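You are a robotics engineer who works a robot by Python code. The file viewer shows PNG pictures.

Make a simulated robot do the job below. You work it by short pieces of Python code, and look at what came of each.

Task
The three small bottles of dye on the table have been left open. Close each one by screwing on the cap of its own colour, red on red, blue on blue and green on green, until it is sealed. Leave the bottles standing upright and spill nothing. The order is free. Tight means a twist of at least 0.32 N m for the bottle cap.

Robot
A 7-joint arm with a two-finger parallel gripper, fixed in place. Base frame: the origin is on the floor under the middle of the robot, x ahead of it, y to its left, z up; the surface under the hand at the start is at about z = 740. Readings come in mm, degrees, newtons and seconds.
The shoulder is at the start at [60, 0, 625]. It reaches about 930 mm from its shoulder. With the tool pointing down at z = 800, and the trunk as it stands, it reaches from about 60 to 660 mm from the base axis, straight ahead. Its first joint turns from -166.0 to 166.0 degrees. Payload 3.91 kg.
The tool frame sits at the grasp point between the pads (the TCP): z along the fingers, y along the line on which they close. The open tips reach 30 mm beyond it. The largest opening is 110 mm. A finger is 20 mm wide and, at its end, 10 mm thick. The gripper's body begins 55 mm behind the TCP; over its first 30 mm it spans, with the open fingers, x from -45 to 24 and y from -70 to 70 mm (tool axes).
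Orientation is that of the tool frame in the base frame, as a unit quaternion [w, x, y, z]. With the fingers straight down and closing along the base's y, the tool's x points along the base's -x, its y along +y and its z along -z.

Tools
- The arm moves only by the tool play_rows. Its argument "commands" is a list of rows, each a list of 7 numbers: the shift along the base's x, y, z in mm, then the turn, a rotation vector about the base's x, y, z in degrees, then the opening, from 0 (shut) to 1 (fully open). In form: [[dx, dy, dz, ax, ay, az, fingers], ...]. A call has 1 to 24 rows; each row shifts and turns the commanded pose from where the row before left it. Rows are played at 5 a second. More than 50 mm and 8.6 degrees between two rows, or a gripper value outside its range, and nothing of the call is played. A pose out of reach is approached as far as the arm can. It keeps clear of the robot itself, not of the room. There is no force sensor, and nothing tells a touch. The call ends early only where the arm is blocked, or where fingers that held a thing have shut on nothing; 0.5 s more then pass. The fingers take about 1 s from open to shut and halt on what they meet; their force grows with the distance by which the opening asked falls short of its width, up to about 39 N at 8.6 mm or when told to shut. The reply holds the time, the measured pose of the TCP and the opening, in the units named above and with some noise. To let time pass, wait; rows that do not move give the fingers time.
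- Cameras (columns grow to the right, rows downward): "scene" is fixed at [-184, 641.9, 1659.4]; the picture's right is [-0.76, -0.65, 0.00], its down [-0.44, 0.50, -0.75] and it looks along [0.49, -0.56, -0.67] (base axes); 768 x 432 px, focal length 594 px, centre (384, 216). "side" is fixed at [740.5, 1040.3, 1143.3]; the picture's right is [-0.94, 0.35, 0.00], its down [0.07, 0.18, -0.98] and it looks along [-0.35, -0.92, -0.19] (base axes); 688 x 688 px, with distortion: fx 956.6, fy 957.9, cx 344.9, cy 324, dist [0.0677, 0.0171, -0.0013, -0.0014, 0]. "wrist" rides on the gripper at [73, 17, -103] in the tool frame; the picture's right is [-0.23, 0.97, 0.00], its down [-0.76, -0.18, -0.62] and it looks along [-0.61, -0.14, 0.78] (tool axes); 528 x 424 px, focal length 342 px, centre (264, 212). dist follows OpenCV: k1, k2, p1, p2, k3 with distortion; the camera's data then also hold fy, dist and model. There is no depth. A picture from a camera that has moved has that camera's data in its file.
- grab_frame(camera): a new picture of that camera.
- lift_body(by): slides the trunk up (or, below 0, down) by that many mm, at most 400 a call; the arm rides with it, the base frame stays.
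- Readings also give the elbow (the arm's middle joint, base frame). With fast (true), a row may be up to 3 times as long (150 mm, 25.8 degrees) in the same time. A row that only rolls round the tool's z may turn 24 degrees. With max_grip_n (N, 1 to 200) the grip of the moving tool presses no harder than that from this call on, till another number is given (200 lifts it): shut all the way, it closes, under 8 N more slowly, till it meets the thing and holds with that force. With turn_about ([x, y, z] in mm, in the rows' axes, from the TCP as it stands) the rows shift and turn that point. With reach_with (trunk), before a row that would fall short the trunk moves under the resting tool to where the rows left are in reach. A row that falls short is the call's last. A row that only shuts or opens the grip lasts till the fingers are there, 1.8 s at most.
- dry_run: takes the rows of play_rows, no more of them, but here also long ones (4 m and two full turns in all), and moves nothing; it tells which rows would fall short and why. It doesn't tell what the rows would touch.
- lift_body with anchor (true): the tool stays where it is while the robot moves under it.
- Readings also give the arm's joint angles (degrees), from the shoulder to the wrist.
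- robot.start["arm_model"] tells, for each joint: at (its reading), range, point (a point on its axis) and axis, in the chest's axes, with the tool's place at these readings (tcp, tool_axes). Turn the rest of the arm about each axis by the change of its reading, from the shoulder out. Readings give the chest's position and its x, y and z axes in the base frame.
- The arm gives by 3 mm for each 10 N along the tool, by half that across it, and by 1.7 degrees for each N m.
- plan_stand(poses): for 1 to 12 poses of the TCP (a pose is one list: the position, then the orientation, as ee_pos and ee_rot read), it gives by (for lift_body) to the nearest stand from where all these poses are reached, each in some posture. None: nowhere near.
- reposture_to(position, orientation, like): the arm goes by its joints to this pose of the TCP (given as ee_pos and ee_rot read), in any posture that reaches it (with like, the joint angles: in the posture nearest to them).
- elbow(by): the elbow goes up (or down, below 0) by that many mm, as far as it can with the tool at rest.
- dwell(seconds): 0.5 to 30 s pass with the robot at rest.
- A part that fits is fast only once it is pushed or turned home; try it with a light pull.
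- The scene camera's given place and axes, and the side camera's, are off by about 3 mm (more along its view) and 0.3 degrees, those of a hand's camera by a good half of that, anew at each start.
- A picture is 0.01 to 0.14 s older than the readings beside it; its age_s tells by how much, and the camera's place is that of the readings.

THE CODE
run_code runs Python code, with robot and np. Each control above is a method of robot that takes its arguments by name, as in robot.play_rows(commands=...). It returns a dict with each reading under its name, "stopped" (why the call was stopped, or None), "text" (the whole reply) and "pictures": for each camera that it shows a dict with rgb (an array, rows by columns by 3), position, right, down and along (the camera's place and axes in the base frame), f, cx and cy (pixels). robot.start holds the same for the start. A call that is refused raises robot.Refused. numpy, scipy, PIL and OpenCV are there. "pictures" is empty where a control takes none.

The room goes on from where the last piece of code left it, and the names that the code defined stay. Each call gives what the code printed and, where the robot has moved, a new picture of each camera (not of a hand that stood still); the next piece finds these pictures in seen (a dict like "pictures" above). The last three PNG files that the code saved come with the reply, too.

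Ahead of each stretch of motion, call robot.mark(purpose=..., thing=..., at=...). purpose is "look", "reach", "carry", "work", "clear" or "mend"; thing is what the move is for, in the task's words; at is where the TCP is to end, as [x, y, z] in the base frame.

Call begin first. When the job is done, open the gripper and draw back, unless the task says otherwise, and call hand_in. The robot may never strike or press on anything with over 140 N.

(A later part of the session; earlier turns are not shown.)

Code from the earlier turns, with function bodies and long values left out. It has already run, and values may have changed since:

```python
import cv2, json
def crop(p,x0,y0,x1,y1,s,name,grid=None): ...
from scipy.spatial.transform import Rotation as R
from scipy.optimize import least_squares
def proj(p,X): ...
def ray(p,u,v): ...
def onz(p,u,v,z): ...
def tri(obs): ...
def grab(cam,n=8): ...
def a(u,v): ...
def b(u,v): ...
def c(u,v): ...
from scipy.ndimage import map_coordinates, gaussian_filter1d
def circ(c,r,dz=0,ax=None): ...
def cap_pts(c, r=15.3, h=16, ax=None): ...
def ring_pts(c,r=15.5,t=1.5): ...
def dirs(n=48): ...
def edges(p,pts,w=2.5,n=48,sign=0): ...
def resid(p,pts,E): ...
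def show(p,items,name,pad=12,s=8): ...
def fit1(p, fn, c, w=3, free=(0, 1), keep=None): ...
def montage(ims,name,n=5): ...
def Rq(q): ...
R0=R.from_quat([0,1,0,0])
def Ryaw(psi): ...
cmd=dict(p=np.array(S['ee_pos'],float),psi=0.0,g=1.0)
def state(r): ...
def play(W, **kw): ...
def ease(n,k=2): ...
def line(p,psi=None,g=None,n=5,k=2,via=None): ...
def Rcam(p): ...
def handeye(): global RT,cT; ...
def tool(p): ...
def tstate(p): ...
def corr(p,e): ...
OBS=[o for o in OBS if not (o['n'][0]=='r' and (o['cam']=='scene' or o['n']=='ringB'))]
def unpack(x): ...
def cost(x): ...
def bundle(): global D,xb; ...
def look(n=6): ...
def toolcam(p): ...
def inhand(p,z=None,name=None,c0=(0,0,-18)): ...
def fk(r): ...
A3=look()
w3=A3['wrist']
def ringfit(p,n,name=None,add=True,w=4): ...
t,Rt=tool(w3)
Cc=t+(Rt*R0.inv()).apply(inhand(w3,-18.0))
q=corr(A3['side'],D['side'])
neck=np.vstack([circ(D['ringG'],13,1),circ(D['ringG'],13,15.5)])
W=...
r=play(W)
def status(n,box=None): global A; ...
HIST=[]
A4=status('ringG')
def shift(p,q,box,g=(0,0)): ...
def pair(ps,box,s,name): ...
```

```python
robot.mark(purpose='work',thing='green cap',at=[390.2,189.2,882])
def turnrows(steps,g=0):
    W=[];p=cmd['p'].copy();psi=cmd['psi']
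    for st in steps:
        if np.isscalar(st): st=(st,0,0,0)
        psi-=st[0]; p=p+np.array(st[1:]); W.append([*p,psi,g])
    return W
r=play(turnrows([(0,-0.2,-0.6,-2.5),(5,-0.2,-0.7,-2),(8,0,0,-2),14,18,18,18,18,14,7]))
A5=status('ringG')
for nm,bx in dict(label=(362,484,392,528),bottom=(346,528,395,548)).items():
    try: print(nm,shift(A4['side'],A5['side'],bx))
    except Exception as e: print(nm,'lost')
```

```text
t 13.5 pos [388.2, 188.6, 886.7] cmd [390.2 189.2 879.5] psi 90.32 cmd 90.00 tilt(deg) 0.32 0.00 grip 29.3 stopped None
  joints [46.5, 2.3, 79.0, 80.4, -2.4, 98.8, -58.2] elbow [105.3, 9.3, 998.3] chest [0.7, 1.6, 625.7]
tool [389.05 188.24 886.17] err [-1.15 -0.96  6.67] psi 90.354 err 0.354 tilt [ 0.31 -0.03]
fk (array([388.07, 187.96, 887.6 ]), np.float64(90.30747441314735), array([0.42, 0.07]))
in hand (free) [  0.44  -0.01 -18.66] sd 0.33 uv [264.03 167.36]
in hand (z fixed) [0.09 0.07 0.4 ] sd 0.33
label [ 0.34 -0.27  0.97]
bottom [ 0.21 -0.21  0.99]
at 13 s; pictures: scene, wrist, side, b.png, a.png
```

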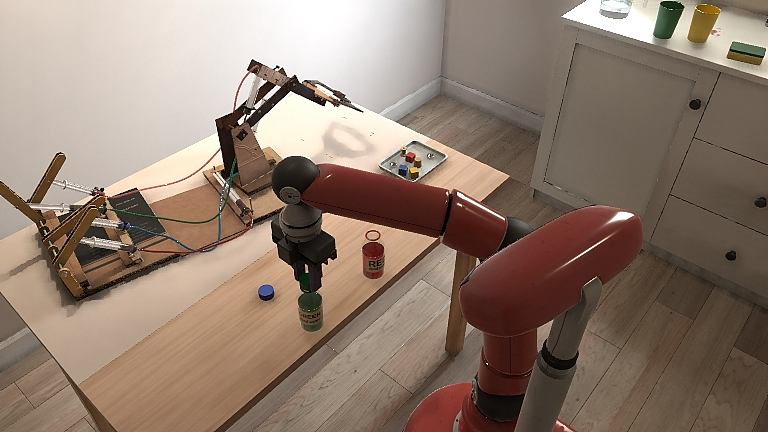

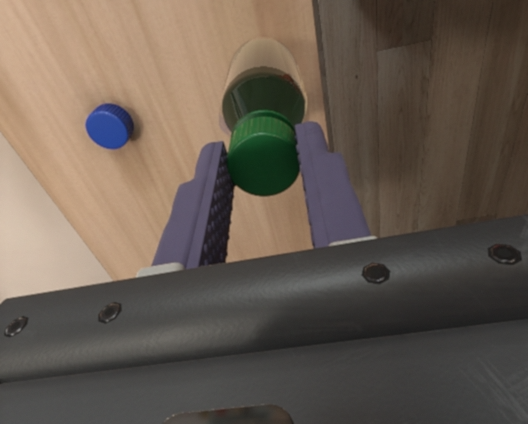

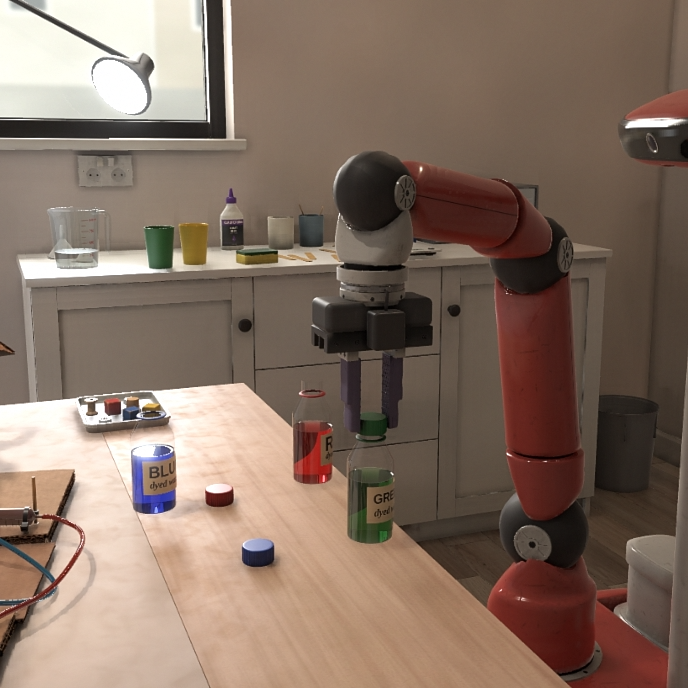

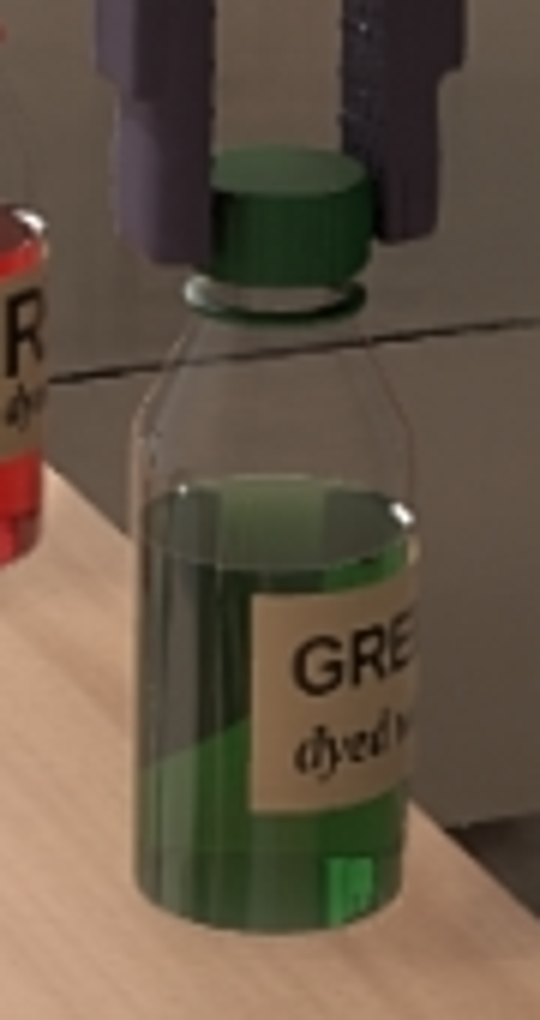

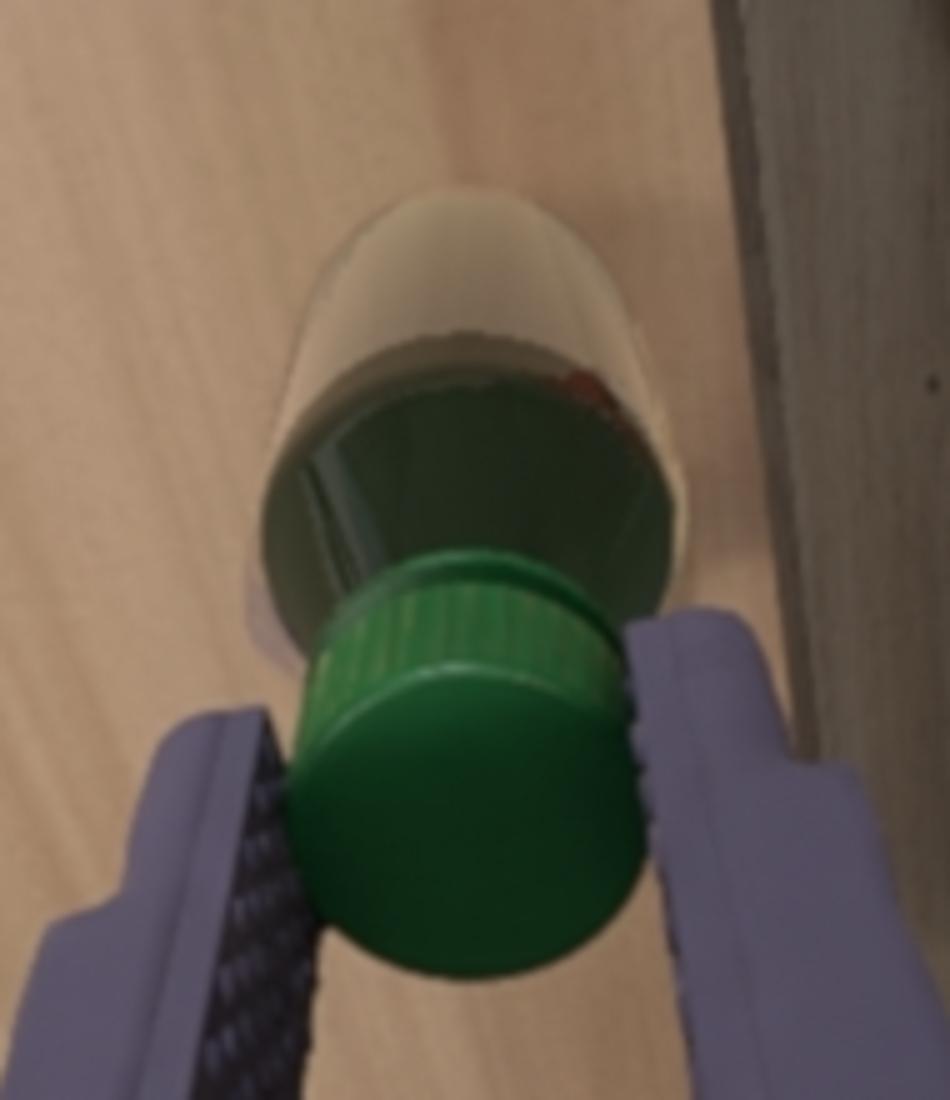

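```python
r=play(turnrows([(5,0.6,-0.3,-1.2),(8,0.6,-0.3,-1.3),15,20,20,20,20,20,15,7]))
A6=status('ringG')
def bshift(Aa,Ab,bxs):
    for nm,bx in bxs.items():
        try: print(nm,shift(Aa['side'],Ab['side'],bx))
        except Exception as e: print(nm,'lost')
BG=dict(label=(362,484,392,528),bottom=(346,528,395,548))
bshift(A5,A6,BG); print(r['text'])
```

```text
t 15.8 pos [389.3, 187.2, 884.6] cmd [391.4 188.6 877. ] psi -59.59 cmd -60.00 tilt(deg) 0.27 0.24 grip 29.3 stopped None
  joints [34.3, 1.3, 65.3, 80.6, -1.0, 98.4, 90.4] elbow [98.9, 16.1, 998.1] chest [0.4, 1.5, 625.7]
tool [388.88 186.14 883.86] err [-2.52 -2.46  6.86] psi -59.529 err 0.471 tilt [0.36 0.25]
fk (array([388.6 , 188.37, 886.23]), np.float64(-59.56184578045356), array([0.38, 0.38]))
in hand (free) [  0.29   0.1  -18.48] sd 0.22 uv [264.21 167.23]
in hand (z fixed) [0.03 0.16 0.35] sd 0.22
label [0.87 0.13 0.25]
bottom [-1.   -0.06  1.  ]
time_s: 15.8
ee_pos: [389.3, 187.2, 884.6]
ee_rot: [0.001, 0.497, 0.868, 0.003]
grip_width: 29.3
joint angles: [34.3, 1.3, 65.3, 80.6, -1.0, 98.4, 90.4]
elbow: [98.9, 16.1, 998.1]
joints allow a turn about the tool's z of: [80.0, -300.0]
trunk travel left (down, up): [-180.0, 10.0]
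chest position: [0.4, 1.5, 625.7]
chest axes: [[1.0, 0.0, 0.0005], [0.0, 1.0, -0.0012], [-0.0005, 0.0012, 1.0]]
at 16 s; pictures: scene, wrist, side, b.png, a.png
```

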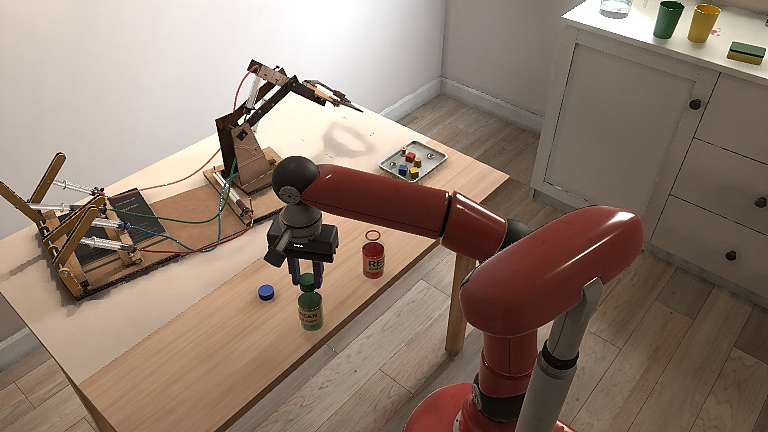

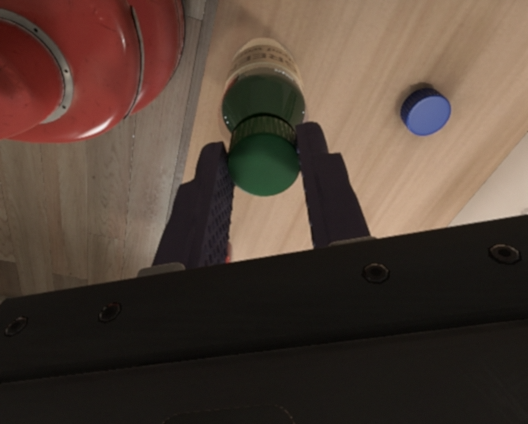

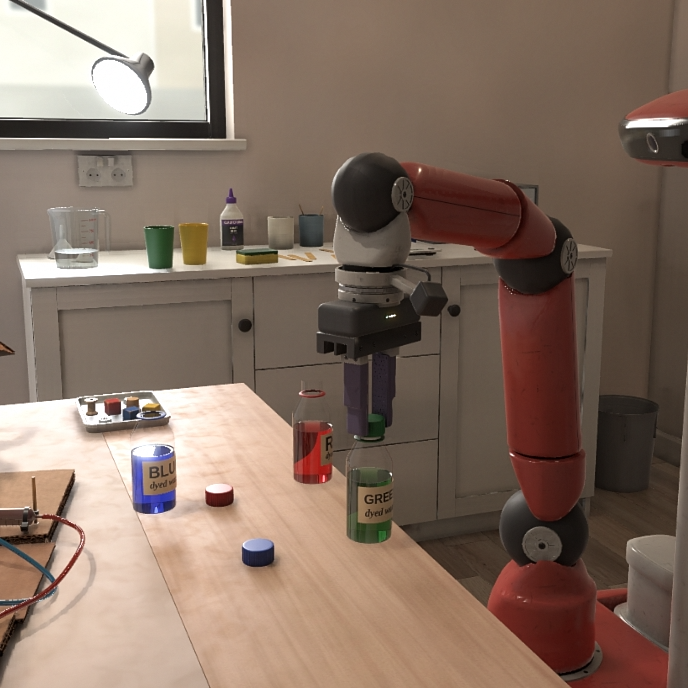

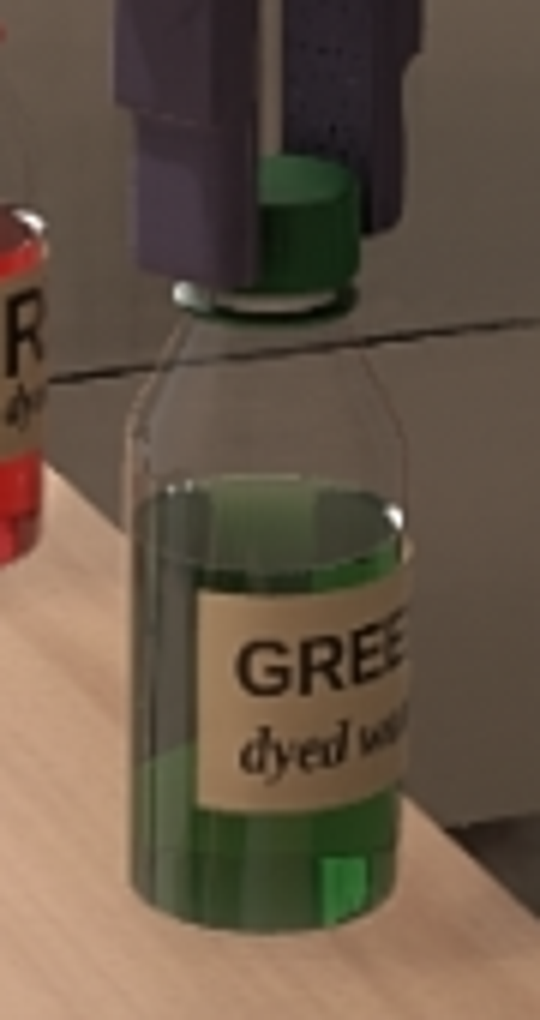

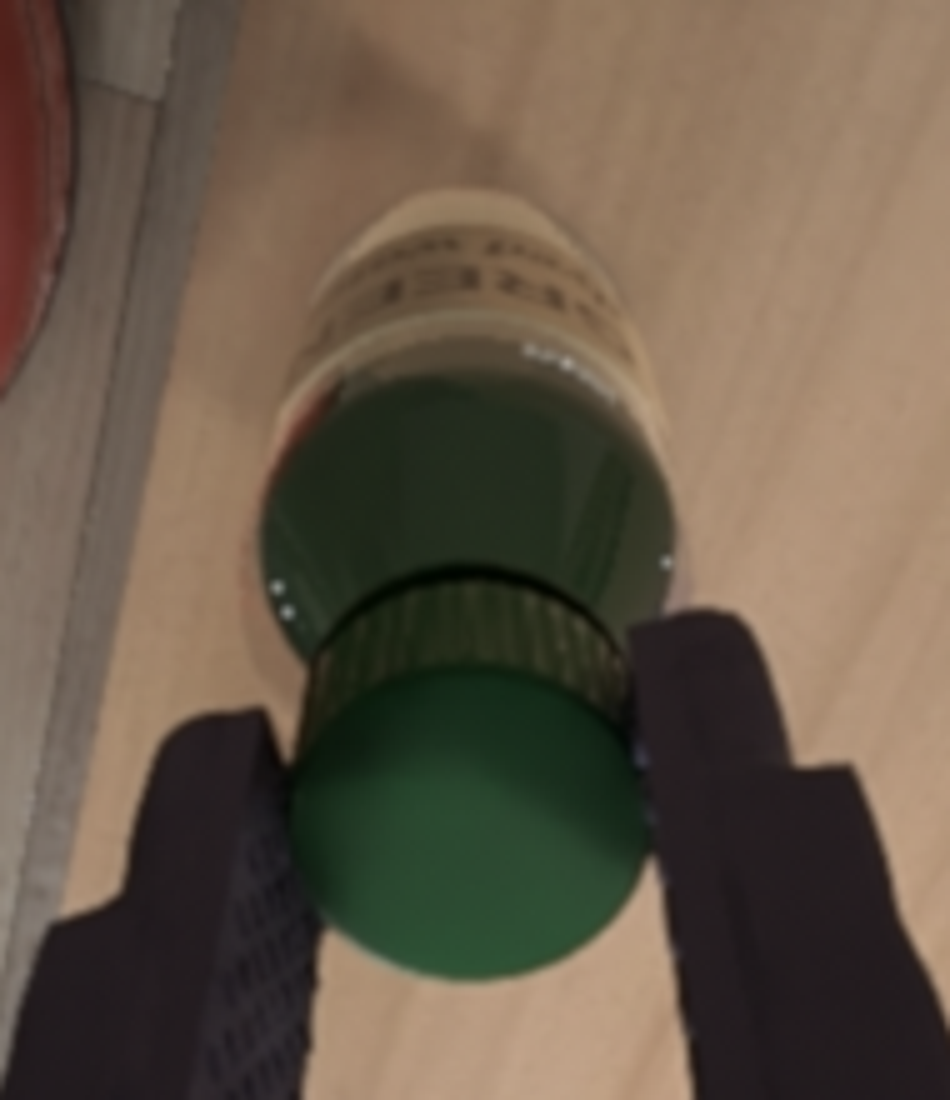

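```python
r=play(turnrows([(0,0.5,0.25,-3.5),(0,0.5,0.25,-3.5),3,5,5,5,2]))
A7=status('ringG'); bshift(A6,A7,BG)
print('wrist label shift',shift(A6['wrist'],A7['wrist'],(243,45,285,62)),'cap ribs',shift(A6['wrist'],A7['wrist'],(245,119,283,132)))
def unwrap(p,cn,c,r=24,z=(765,800),a=(0,360),da=0.25):
    q=corr(p,D[cn]); aa=np.radians(np.arange(a[0],a[1],da)); zz=np.arange(z[1],z[0],-0.25)
    AA,ZZ=np.meshgrid(aa,zz); P=np.stack([c[0]+r*np.cos(AA),c[1]+r*np.sin(AA),ZZ],-1).reshape(-1,3)
    uv=(proj(q,P)-.5).reshape(*AA.shape,2).astype(np.float32)
    return cv2.remap(p['rgb'].astype(np.float32),uv[...,0],uv[...,1],cv2.INTER_CUBIC)
pair([A5['side'],A6['side'],A7['side']],(335,400,405,555),6,'c.png')
```

```text
t 17.5 pos [389.4, 187.5, 884.5] cmd [392.4 189.1 870. ] psi -79.45 cmd -80.00 tilt(deg) 0.16 0.01 grip 29.3 stopped None
  joints [32.4, 2.2, 64.4, 80.3, -2.0, 98.7, 111.2] elbow [103.4, 11.8, 997.6] chest [-1.2, 0.0, 624.6]
tool [389.61 186.72 884.08] err [-2.79 -2.38 14.08] psi -79.600 err 0.400 tilt [ 0.22 -0.05]
fk (array([388.28, 187.05, 884.64]), np.float64(-79.51734512376632), array([0.2 , 0.05]))
in hand (free) [  0.29   0.01 -18.55] sd 0.18 uv [264.   167.18]
in hand (z fixed) [-0.01  0.08  0.37] sd 0.18
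label [ 1.27 -0.13  0.69]
bottom [ 0.4  -0.11  1.  ]
wrist label shift [-1.18 -0.19  0.95] cap ribs [-0.08  0.09  0.97]
at 17 s; pictures: scene, wrist, side, b.png, a.png, c.png
```

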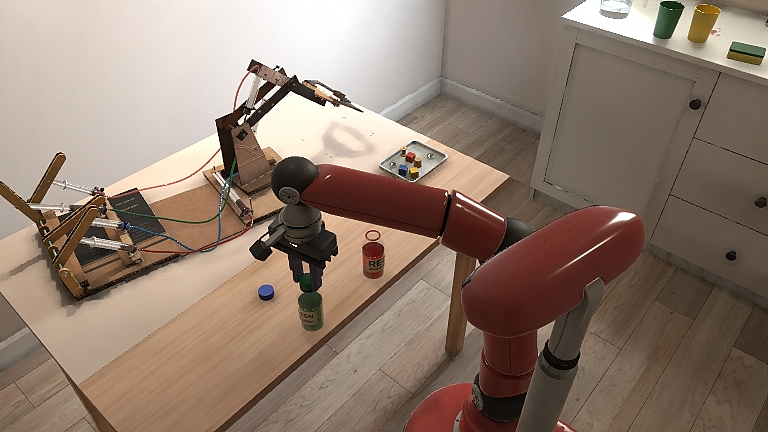

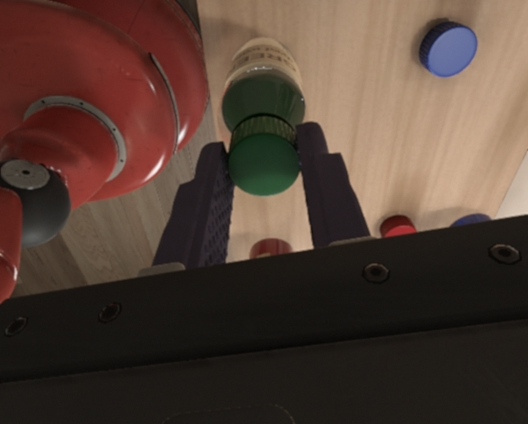

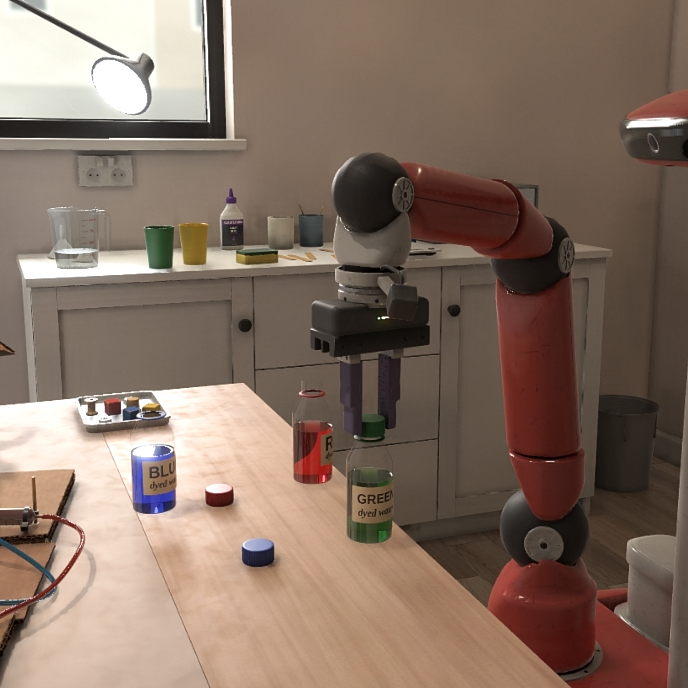

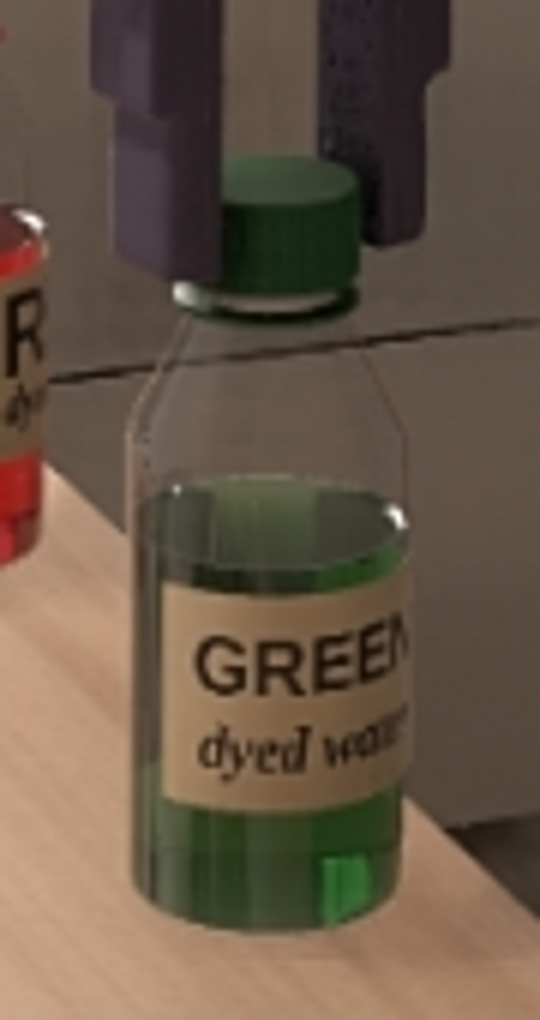

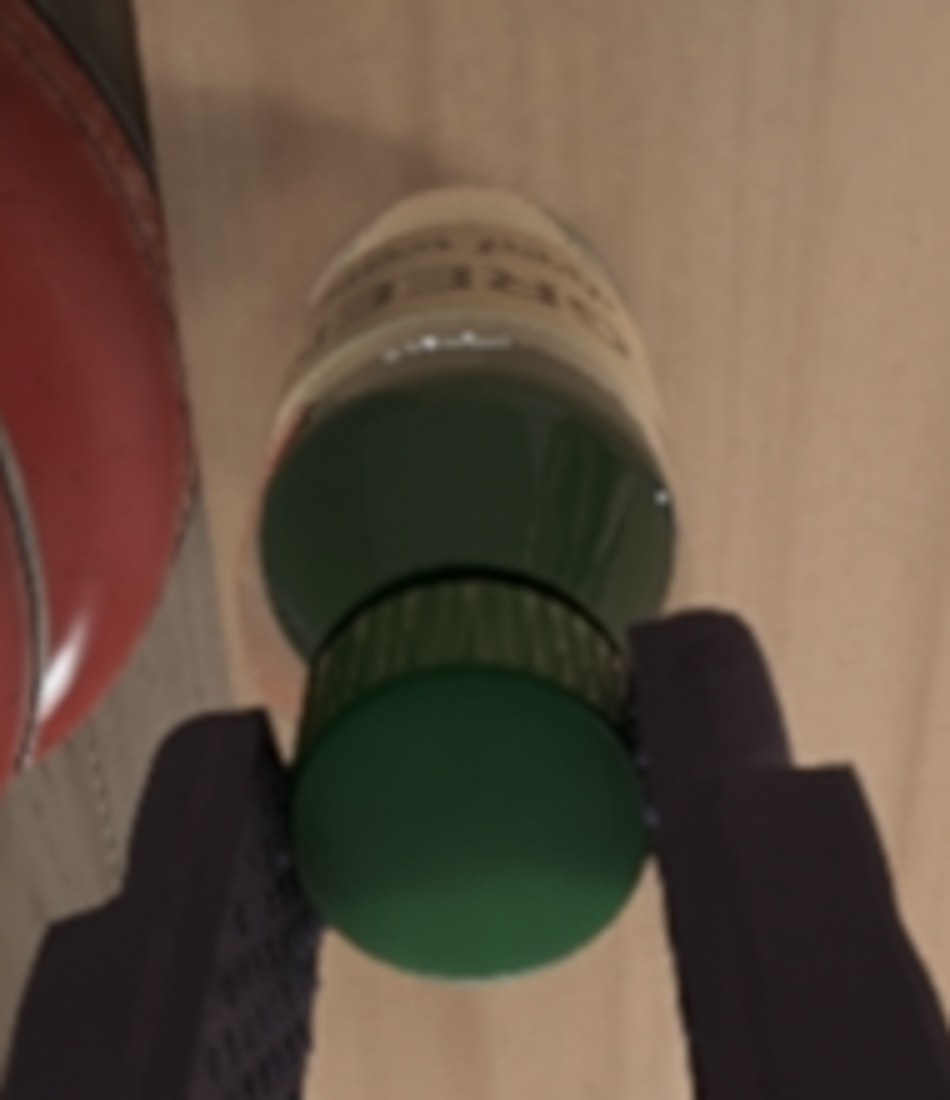

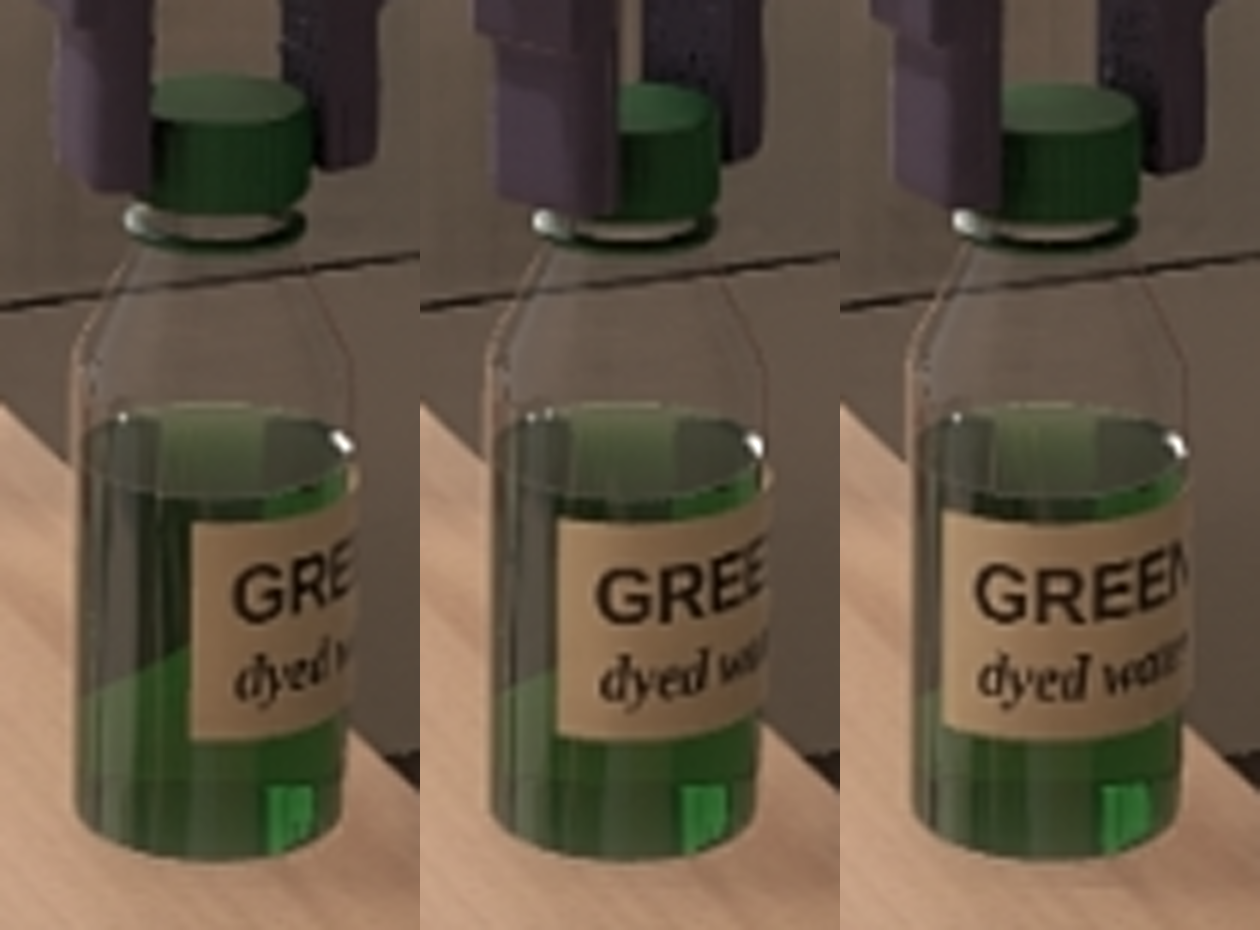

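```python
from scipy.ndimage import gaussian_filter
def hp(p):
    g=np.log(p['rgb'].mean(2)+8); return gaussian_filter(g,0.9)-gaussian_filter(g,5)
HM=np.ones((424,528),np.uint8)
cv2.fillPoly(HM,[np.array([[0,280],[120,255],[170,160],[190,128],[210,125],[205,60],[235,22],[295,22],[320,70],[330,110],[360,150],[385,222],[528,200],[528,424],[0,424]])],0)
HM[:6]=0;HM[:,:6]=0;HM[:,-6:]=0
def relpose(pa,pb,mask=HM):
    # hand motion from picture a to b, from the table's texture; returns shift (mm) and turn (deg) in base axes
    qa=corr(pa,D['wrist']); ta,Ra=tool(pa); tb,Rb=tool(pb)
    vv,uu=np.nonzero(mask); k=(uu%2==0)&(vv%2==0); uu=uu[k];vv=vv[k]
    d=qa['along']+((uu+.5-qa['cx'])/qa['f'])[:,None]*qa['right']+((vv+.5-qa['cy'])/qa['f'])[:,None]*qa['down']
    P=qa['position']+d*((D['zt']-qa['position'][2])/d[:,2])[:,None]
    rgb=pa['rgb'][vv,uu]; wood=(rgb[:,0]>rgb[:,2])&(rgb[:,1]>0.65*rgb[:,0])&(rgb[:,1]<rgb[:,0])
    Mk=np.zeros((212,264),np.uint8); Mk[vv//2,uu//2]=~wood; Mk=cv2.dilate(Mk,np.ones((11,11),np.uint8))
    k=(P[:,0]>362)&(d[:,2]<0)&(P[:,0]<640)&(Mk[vv//2,uu//2]==0); P=P[k]; Ia=hp(pa)[vv[k],uu[k]]; Ib=hp(pb)
    from scipy.ndimage import spline_filter
    Ib=spline_filter(Ib,3)
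    def uvf(x):
        Rr=R.from_rotvec(np.radians(x[3:])); q=dict(qa); q['position']=ta+x[:3]+Rr.apply(qa['position']-ta)
        for kk in('right','down','along'): q[kk]=Rr.apply(qa[kk])
        return proj(q,P)-.5
    x0=np.r_[tb-ta,np.degrees((Rb*Ra.inv()).as_rotvec())]
    if np.linalg.norm(x0[:3])<3: x0[:5]=0
    uv=np.round(uvf(x0)).astype(int); ok=(uv[:,0]>=0)&(uv[:,0]<528)&(uv[:,1]>=0)&(uv[:,1]<424); ok[ok]&=mask[uv[ok,1],uv[ok,0]]>0
    def f(x):
        uv=uvf(x-10)[ok]; return map_coordinates(Ib,[uv[:,1],uv[:,0]],order=3,prefilter=False,mode='nearest')-Ia[ok]
    s=least_squares(f,x0+10,loss='soft_l1',f_scale=0.003,diff_step=1e-4)
    print('rel',np.round(s.x-10,3).tolist(),'n',ok.sum(),'res/sig %.2f'%(s.fun.std()/Ia[ok].std())); return s.x-10
relpose(A6['wrist'],A7['wrist'])
r=robot.dwell(seconds=0.5); state(r)
A8=look(10); tstate(A8['wrist']); print(fk(r)); relpose(A7['wrist'],A8['wrist'])
print('wrist label shift',shift(A7['wrist'],A8['wrist'],(243,45,285,62)),'cap ribs',shift(A7['wrist'],A8['wrist'],(245,119,283,132))); bshift(A7,A8,BG)
```

```text
rel [-0.027, 0.326, -0.415, -0.272, 0.157, -20.017] n 4147 res/sig 0.26
t 18.0 pos [388.9, 187.0, 884.5] cmd [392.4 189.1 870. ] psi -79.77 cmd -80.00 tilt(deg) 0.31 0.19 grip 29.3 stopped None
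  joints [32.9, 1.5, 64.1, 80.7, -1.3, 98.3, 110.7] elbow [102.3, 15.5, 1000.4] chest [-1.2, 0.1, 624.6]
tool [388.35 187.06 883.97] err [-4.05 -2.04 13.97] psi -79.697 err 0.303 tilt [0.65 0.25]
(array([387.52, 186.78, 884.33]), np.float64(-79.70479663154481), array([0.42, 0.24]))
rel [-0.442, -0.536, 0.006, 0.258, -0.22, -0.271] n 8503 res/sig 0.15
wrist label shift [-0.02  0.04  0.99] cap ribs [0.02 0.02 1.  ]
label [-0.1  -0.13  0.99]
bottom [ 0.06 -0.08  1.  ]
at 18 s; pictures: scene, wrist, side
```

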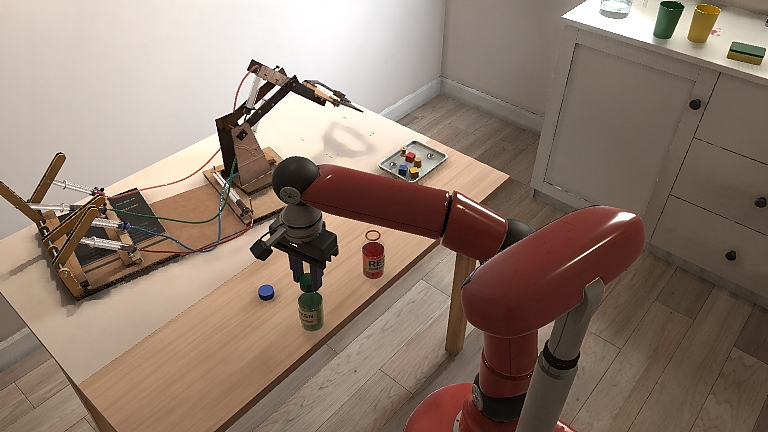

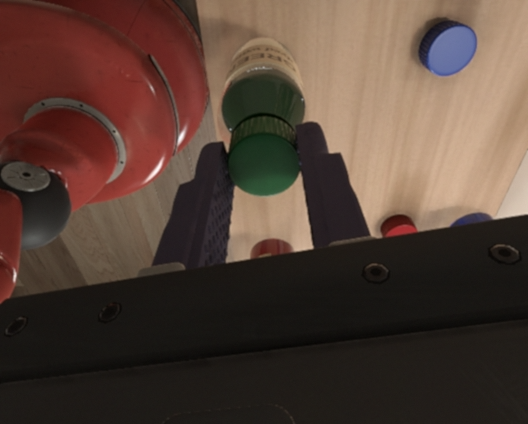

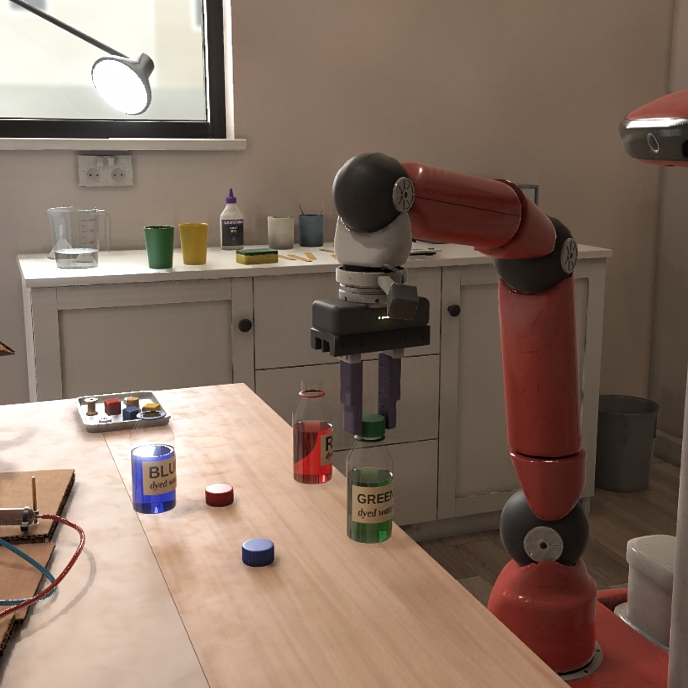

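```python
r=play(turnrows([(0,0.7,0.4,-2.75),(1,0.7,0.4,-2.75),3,3,3,1.5,0.5]))
A9=status('ringG'); relpose(A8['wrist'],A9['wrist'])
print('wrist label shift',shift(A8['wrist'],A9['wrist'],(243,45,285,62)),'cap ribs',shift(A8['wrist'],A9['wrist'],(245,119,283,132))); bshift(A8,A9,BG); print(r['chest axes'])
```

```text
t 19.5 pos [389.5, 187.7, 884.3] cmd [393.8 189.9 864.5] psi -91.13 cmd -92.00 tilt(deg) 0.65 0.16 grip 29.3 stopped None
  joints [31.8, 1.9, 63.5, 80.5, -1.8, 98.2, 122.7] elbow [100.8, 14.5, 997.5] chest [-2.0, -0.5, 625.4]
tool [389.26 187.63 883.93] err [-4.54 -2.27 19.43] psi -91.193 err 0.807 tilt [0.57 0.25]
fk (array([387.92, 186.94, 885.48]), np.float64(-91.27837321839267), array([0.65, 0.2 ]))
in hand (free) [  0.19  -0.1  -18.28] sd 0.22 uv [263.68 167.36]
in hand (z fixed) [ 0.04 -0.07  0.29] sd 0.22
rel [0.461, 0.174, -0.263, 0.299, -0.108, -11.395] n 6174 res/sig 0.24
wrist label shift [-2.29  0.19  0.88] cap ribs [-0.09  0.1   0.98]
label [0.5  0.26 0.72]
bottom [-0.22  0.44  0.99]
[[1.0, 0.0001, 0.0028], [-0.0001, 1.0, -0.0002], [-0.0028, 0.0002, 1.0]]
at 20 s; pictures: scene, wrist, side, b.png, a.png
```

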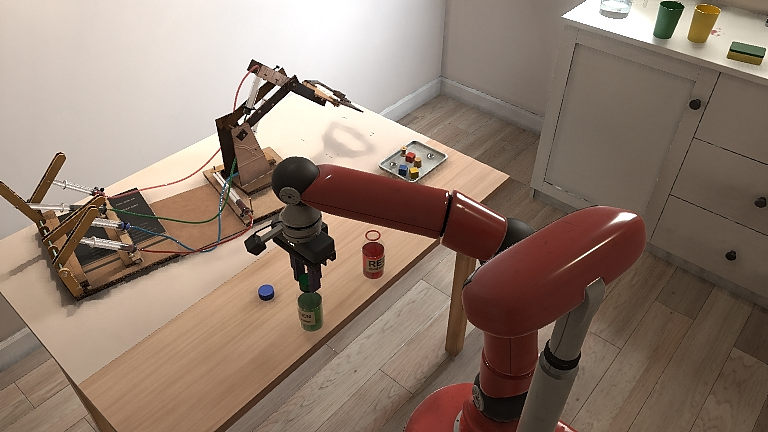

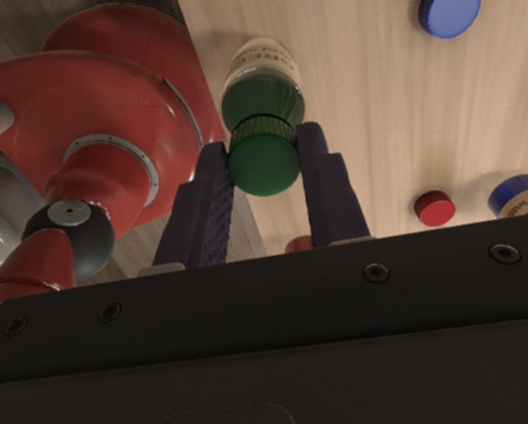

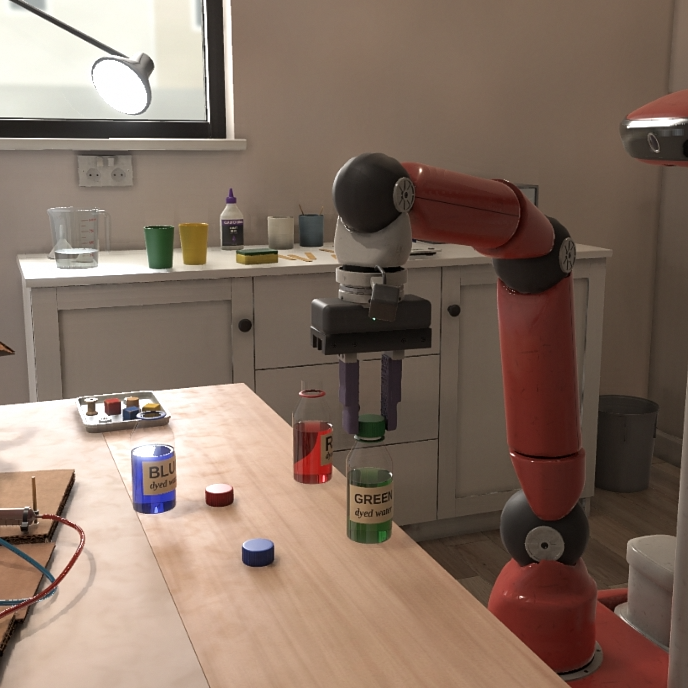

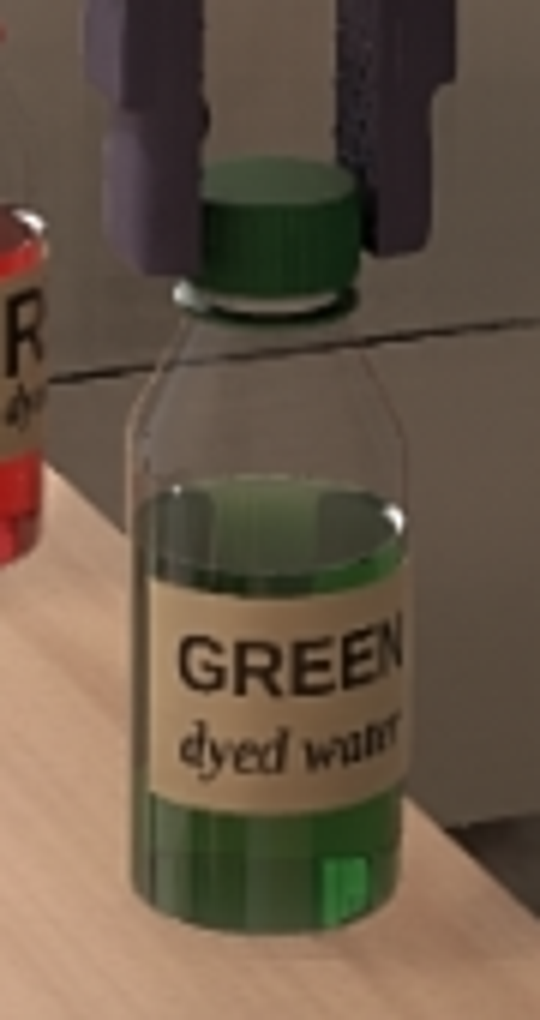

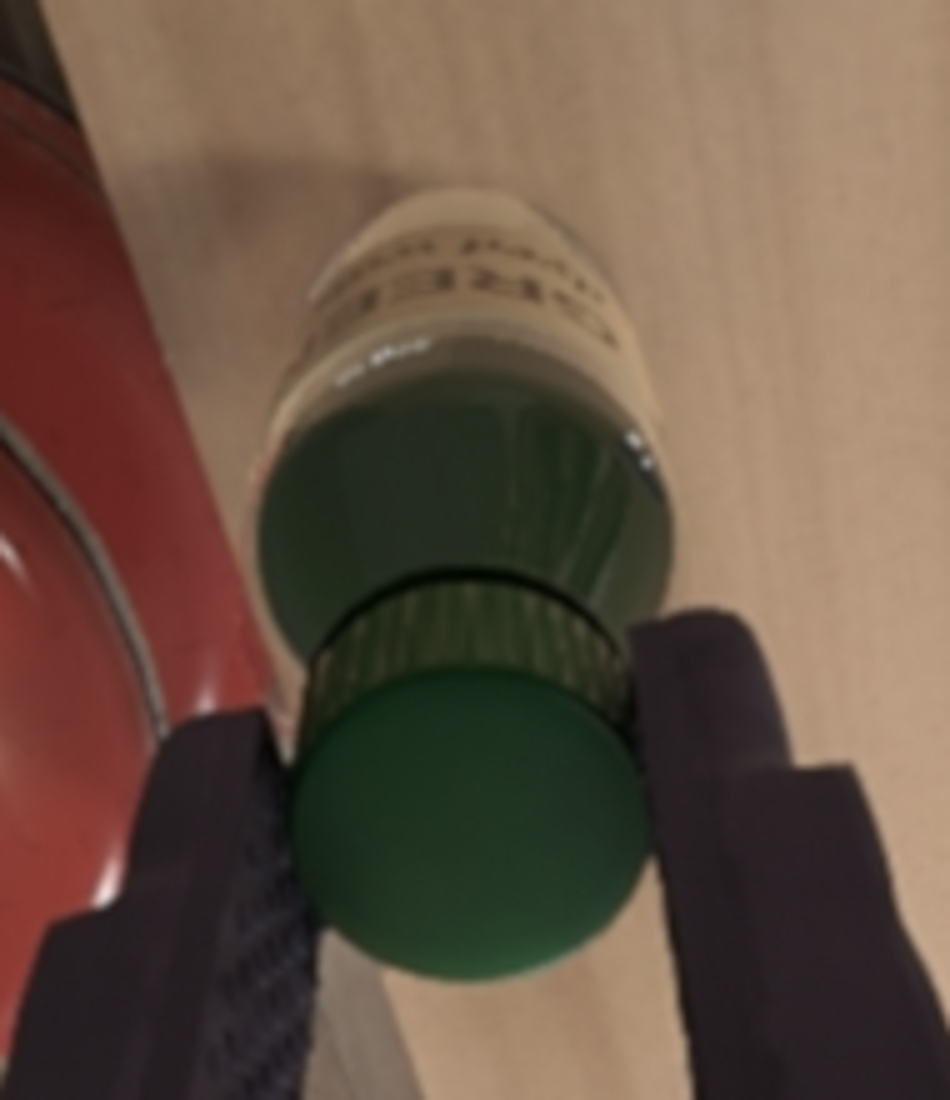

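```python
r=play(turnrows([(0.5,0.6,0.35,-3),2,2,2,1,0.5]))
A10=status('ringG'); relpose(A9['wrist'],A10['wrist'])
print('wrist label shift',shift(A9['wrist'],A10['wrist'],(243,45,285,62)),'cap ribs',shift(A9['wrist'],A10['wrist'],(245,119,283,132))); bshift(A9,A10,BG); print(r['chest axes'])
```

```text
t 21.0 pos [390.2, 188.6, 883.1] cmd [394.4  190.25 861.5 ] psi -99.24 cmd -100.00 tilt(deg) 0.35 0.30 grip 29.4 stopped None
  joints [31.1, 2.2, 63.1, 80.7, -1.9, 98.0, 130.9] elbow [104.7, 14.7, 999.4] chest [-2.1, -0.7, 625.4]
tool [390.54 187.57 882.54] err [-3.86 -2.68 21.04] psi -99.248 err 0.752 tilt [0.5  0.37]
fk (array([388.44, 187.64, 883.34]), np.float64(-99.19264268511316), array([0.44, 0.27]))
in hand (free) [  0.07  -0.06 -16.18] sd 0.24 uv [263.71 169.79]
in hand (z fixed) [ 1.07 -0.29 -0.37] sd 0.24
rel [0.586, 0.235, -1.983, 0.138, 0.165, -7.872] n 7085 res/sig 0.22
wrist label shift [-1.92  1.09  0.88] cap ribs [-1.37  1.58  0.88]
label [-1.78  0.43  0.94]
bottom [-0.22  0.23  1.  ]
[[1.0, 0.0, 0.0029], [0.0, 1.0, 0.0], [-0.0029, 0.0, 1.0]]
at 21 s; pictures: scene, wrist, side, b.png, a.png
```

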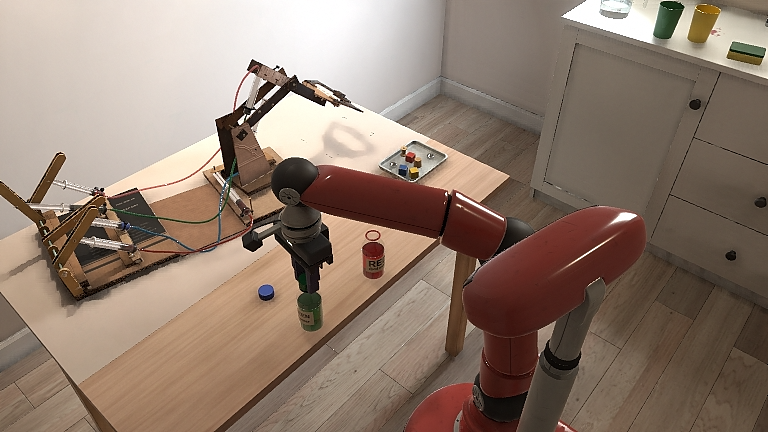

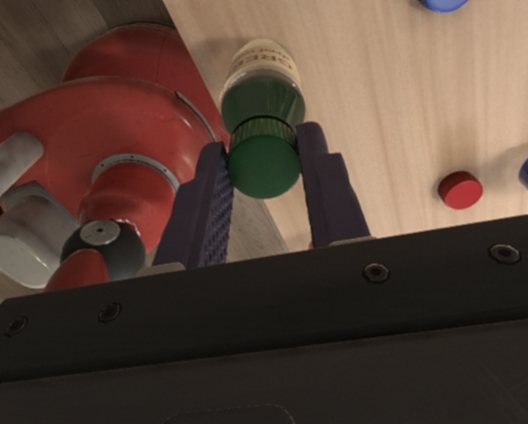

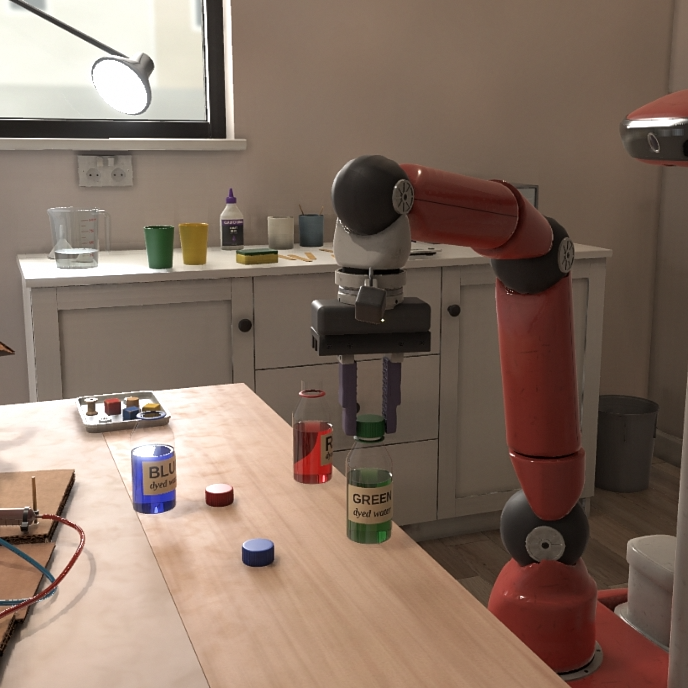

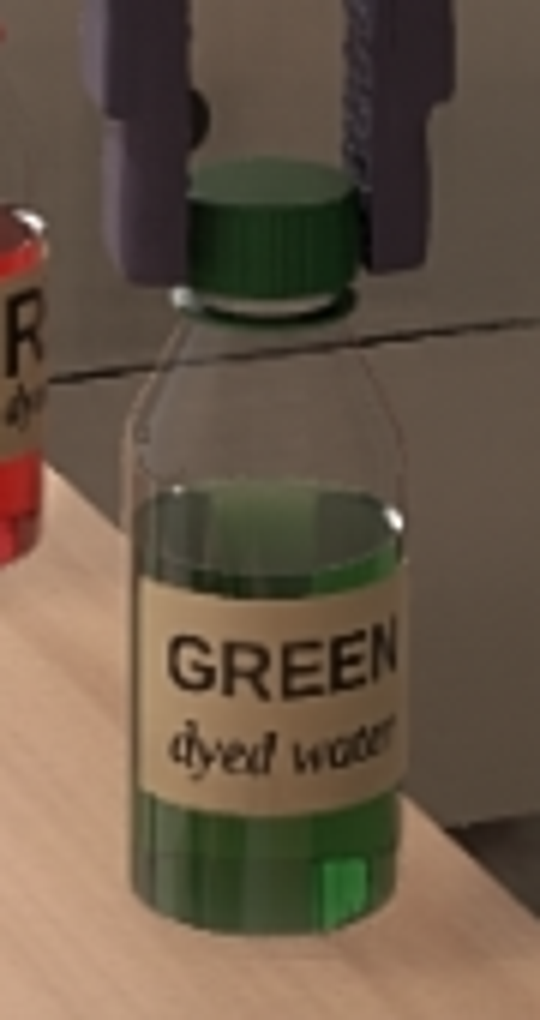

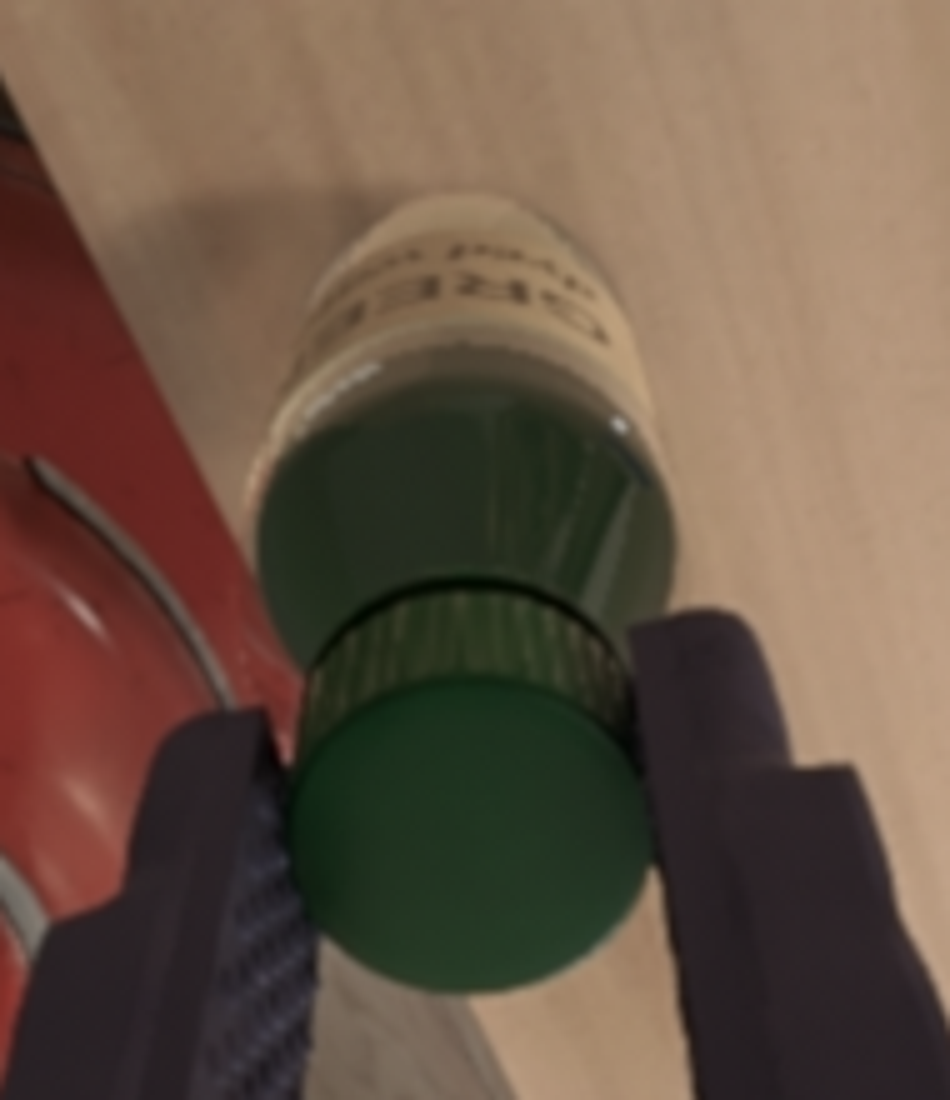

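```python
def simslip(rho,L,F0=64):
    F=np.array([F0,rho*F0]); K=np.array([3.33,150.]); sl=np.zeros(2)
    for dz,da in [(3,.5),(0,2),(0,2),(0,2),(0,1),(0,.5)]:
        for i in range(200):
            F=F+K*[dz/200,np.radians(da)*15/200]; F[1]=min(F[1],rho*F[0])
            n=np.linalg.norm(F)
            if n>L: u=F/n; d=u*(n-L)/(K@u**2); sl+=d; F=F-K*d
    return sl
for rho in (.25,.3,.35,.4,.45,.5,.6): print(rho,'T %.2f'%(rho*67.3*.015),simslip(rho,67.3*np.hypot(1,rho)))
robot.mark(purpose='clear',thing='green cap',at=[390.8,188.9,915])
r=play(line([390.8,188.9,881.5],n=3,k=1)+[[390.8,188.9,881.5,cmd['psi'],0.48]])
A11=status('ringG'); relpose(A10['wrist'],A11['wrist']); bshift(A10,A11,BG)
print('wrist label shift',shift(A10['wrist'],A11['wrist'],(243,45,285,62)),'cap ribs',shift(A10['wrist'],A11['wrist'],(245,121,283,134)))
```

```text
0.25 T 0.25 [2.01 0.28]
0.3 T 0.30 [2.01 0.36]
0.35 T 0.35 [2.01 0.46]
0.4 T 0.40 [2.01 0.57]
0.45 T 0.45 [2.01 0.69]
0.5 T 0.50 [2.01 0.8 ]
0.6 T 0.61 [2.01 1.01]
t 22.4 pos [389.7, 188.1, 881.5] cmd [390.8 188.9 881.5] psi -100.23 cmd -100.00 tilt(deg) 0.01 0.16 grip 52.5 stopped None
  joints [31.6, 1.1, 62.1, 80.9, -0.8, 98.4, 130.6] elbow [102.1, 16.6, 998.0] chest [1.5, -0.6, 625.4]
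tool [390.32 187.11 882.58] err [-0.48 -1.79  1.08] psi -100.160 err -0.160 tilt [0.05 0.19]
fk (array([390.2 , 184.64, 883.69]), np.float64(-100.2265026410801), array([0.07, 0.19]))
in hand (free) [ -1.7   -0.25 -16.22] sd 0.21 uv [262.27 166.13]
in hand (z fixed) [-0.75 -0.47 -0.36] sd 0.21
rel [0.207, -1.475, 0.677, -0.098, 0.556, -1.151] n 8951 res/sig 3.18
label [-0.26 -0.06  0.97]
bottom [-0.01 -0.09  1.  ]
wrist label shift [ 0.02 -3.91  0.99] cap ribs [-1.63 -4.13  0.94]
at 22 s; pictures: scene, wrist, side, b.png, a.png
```

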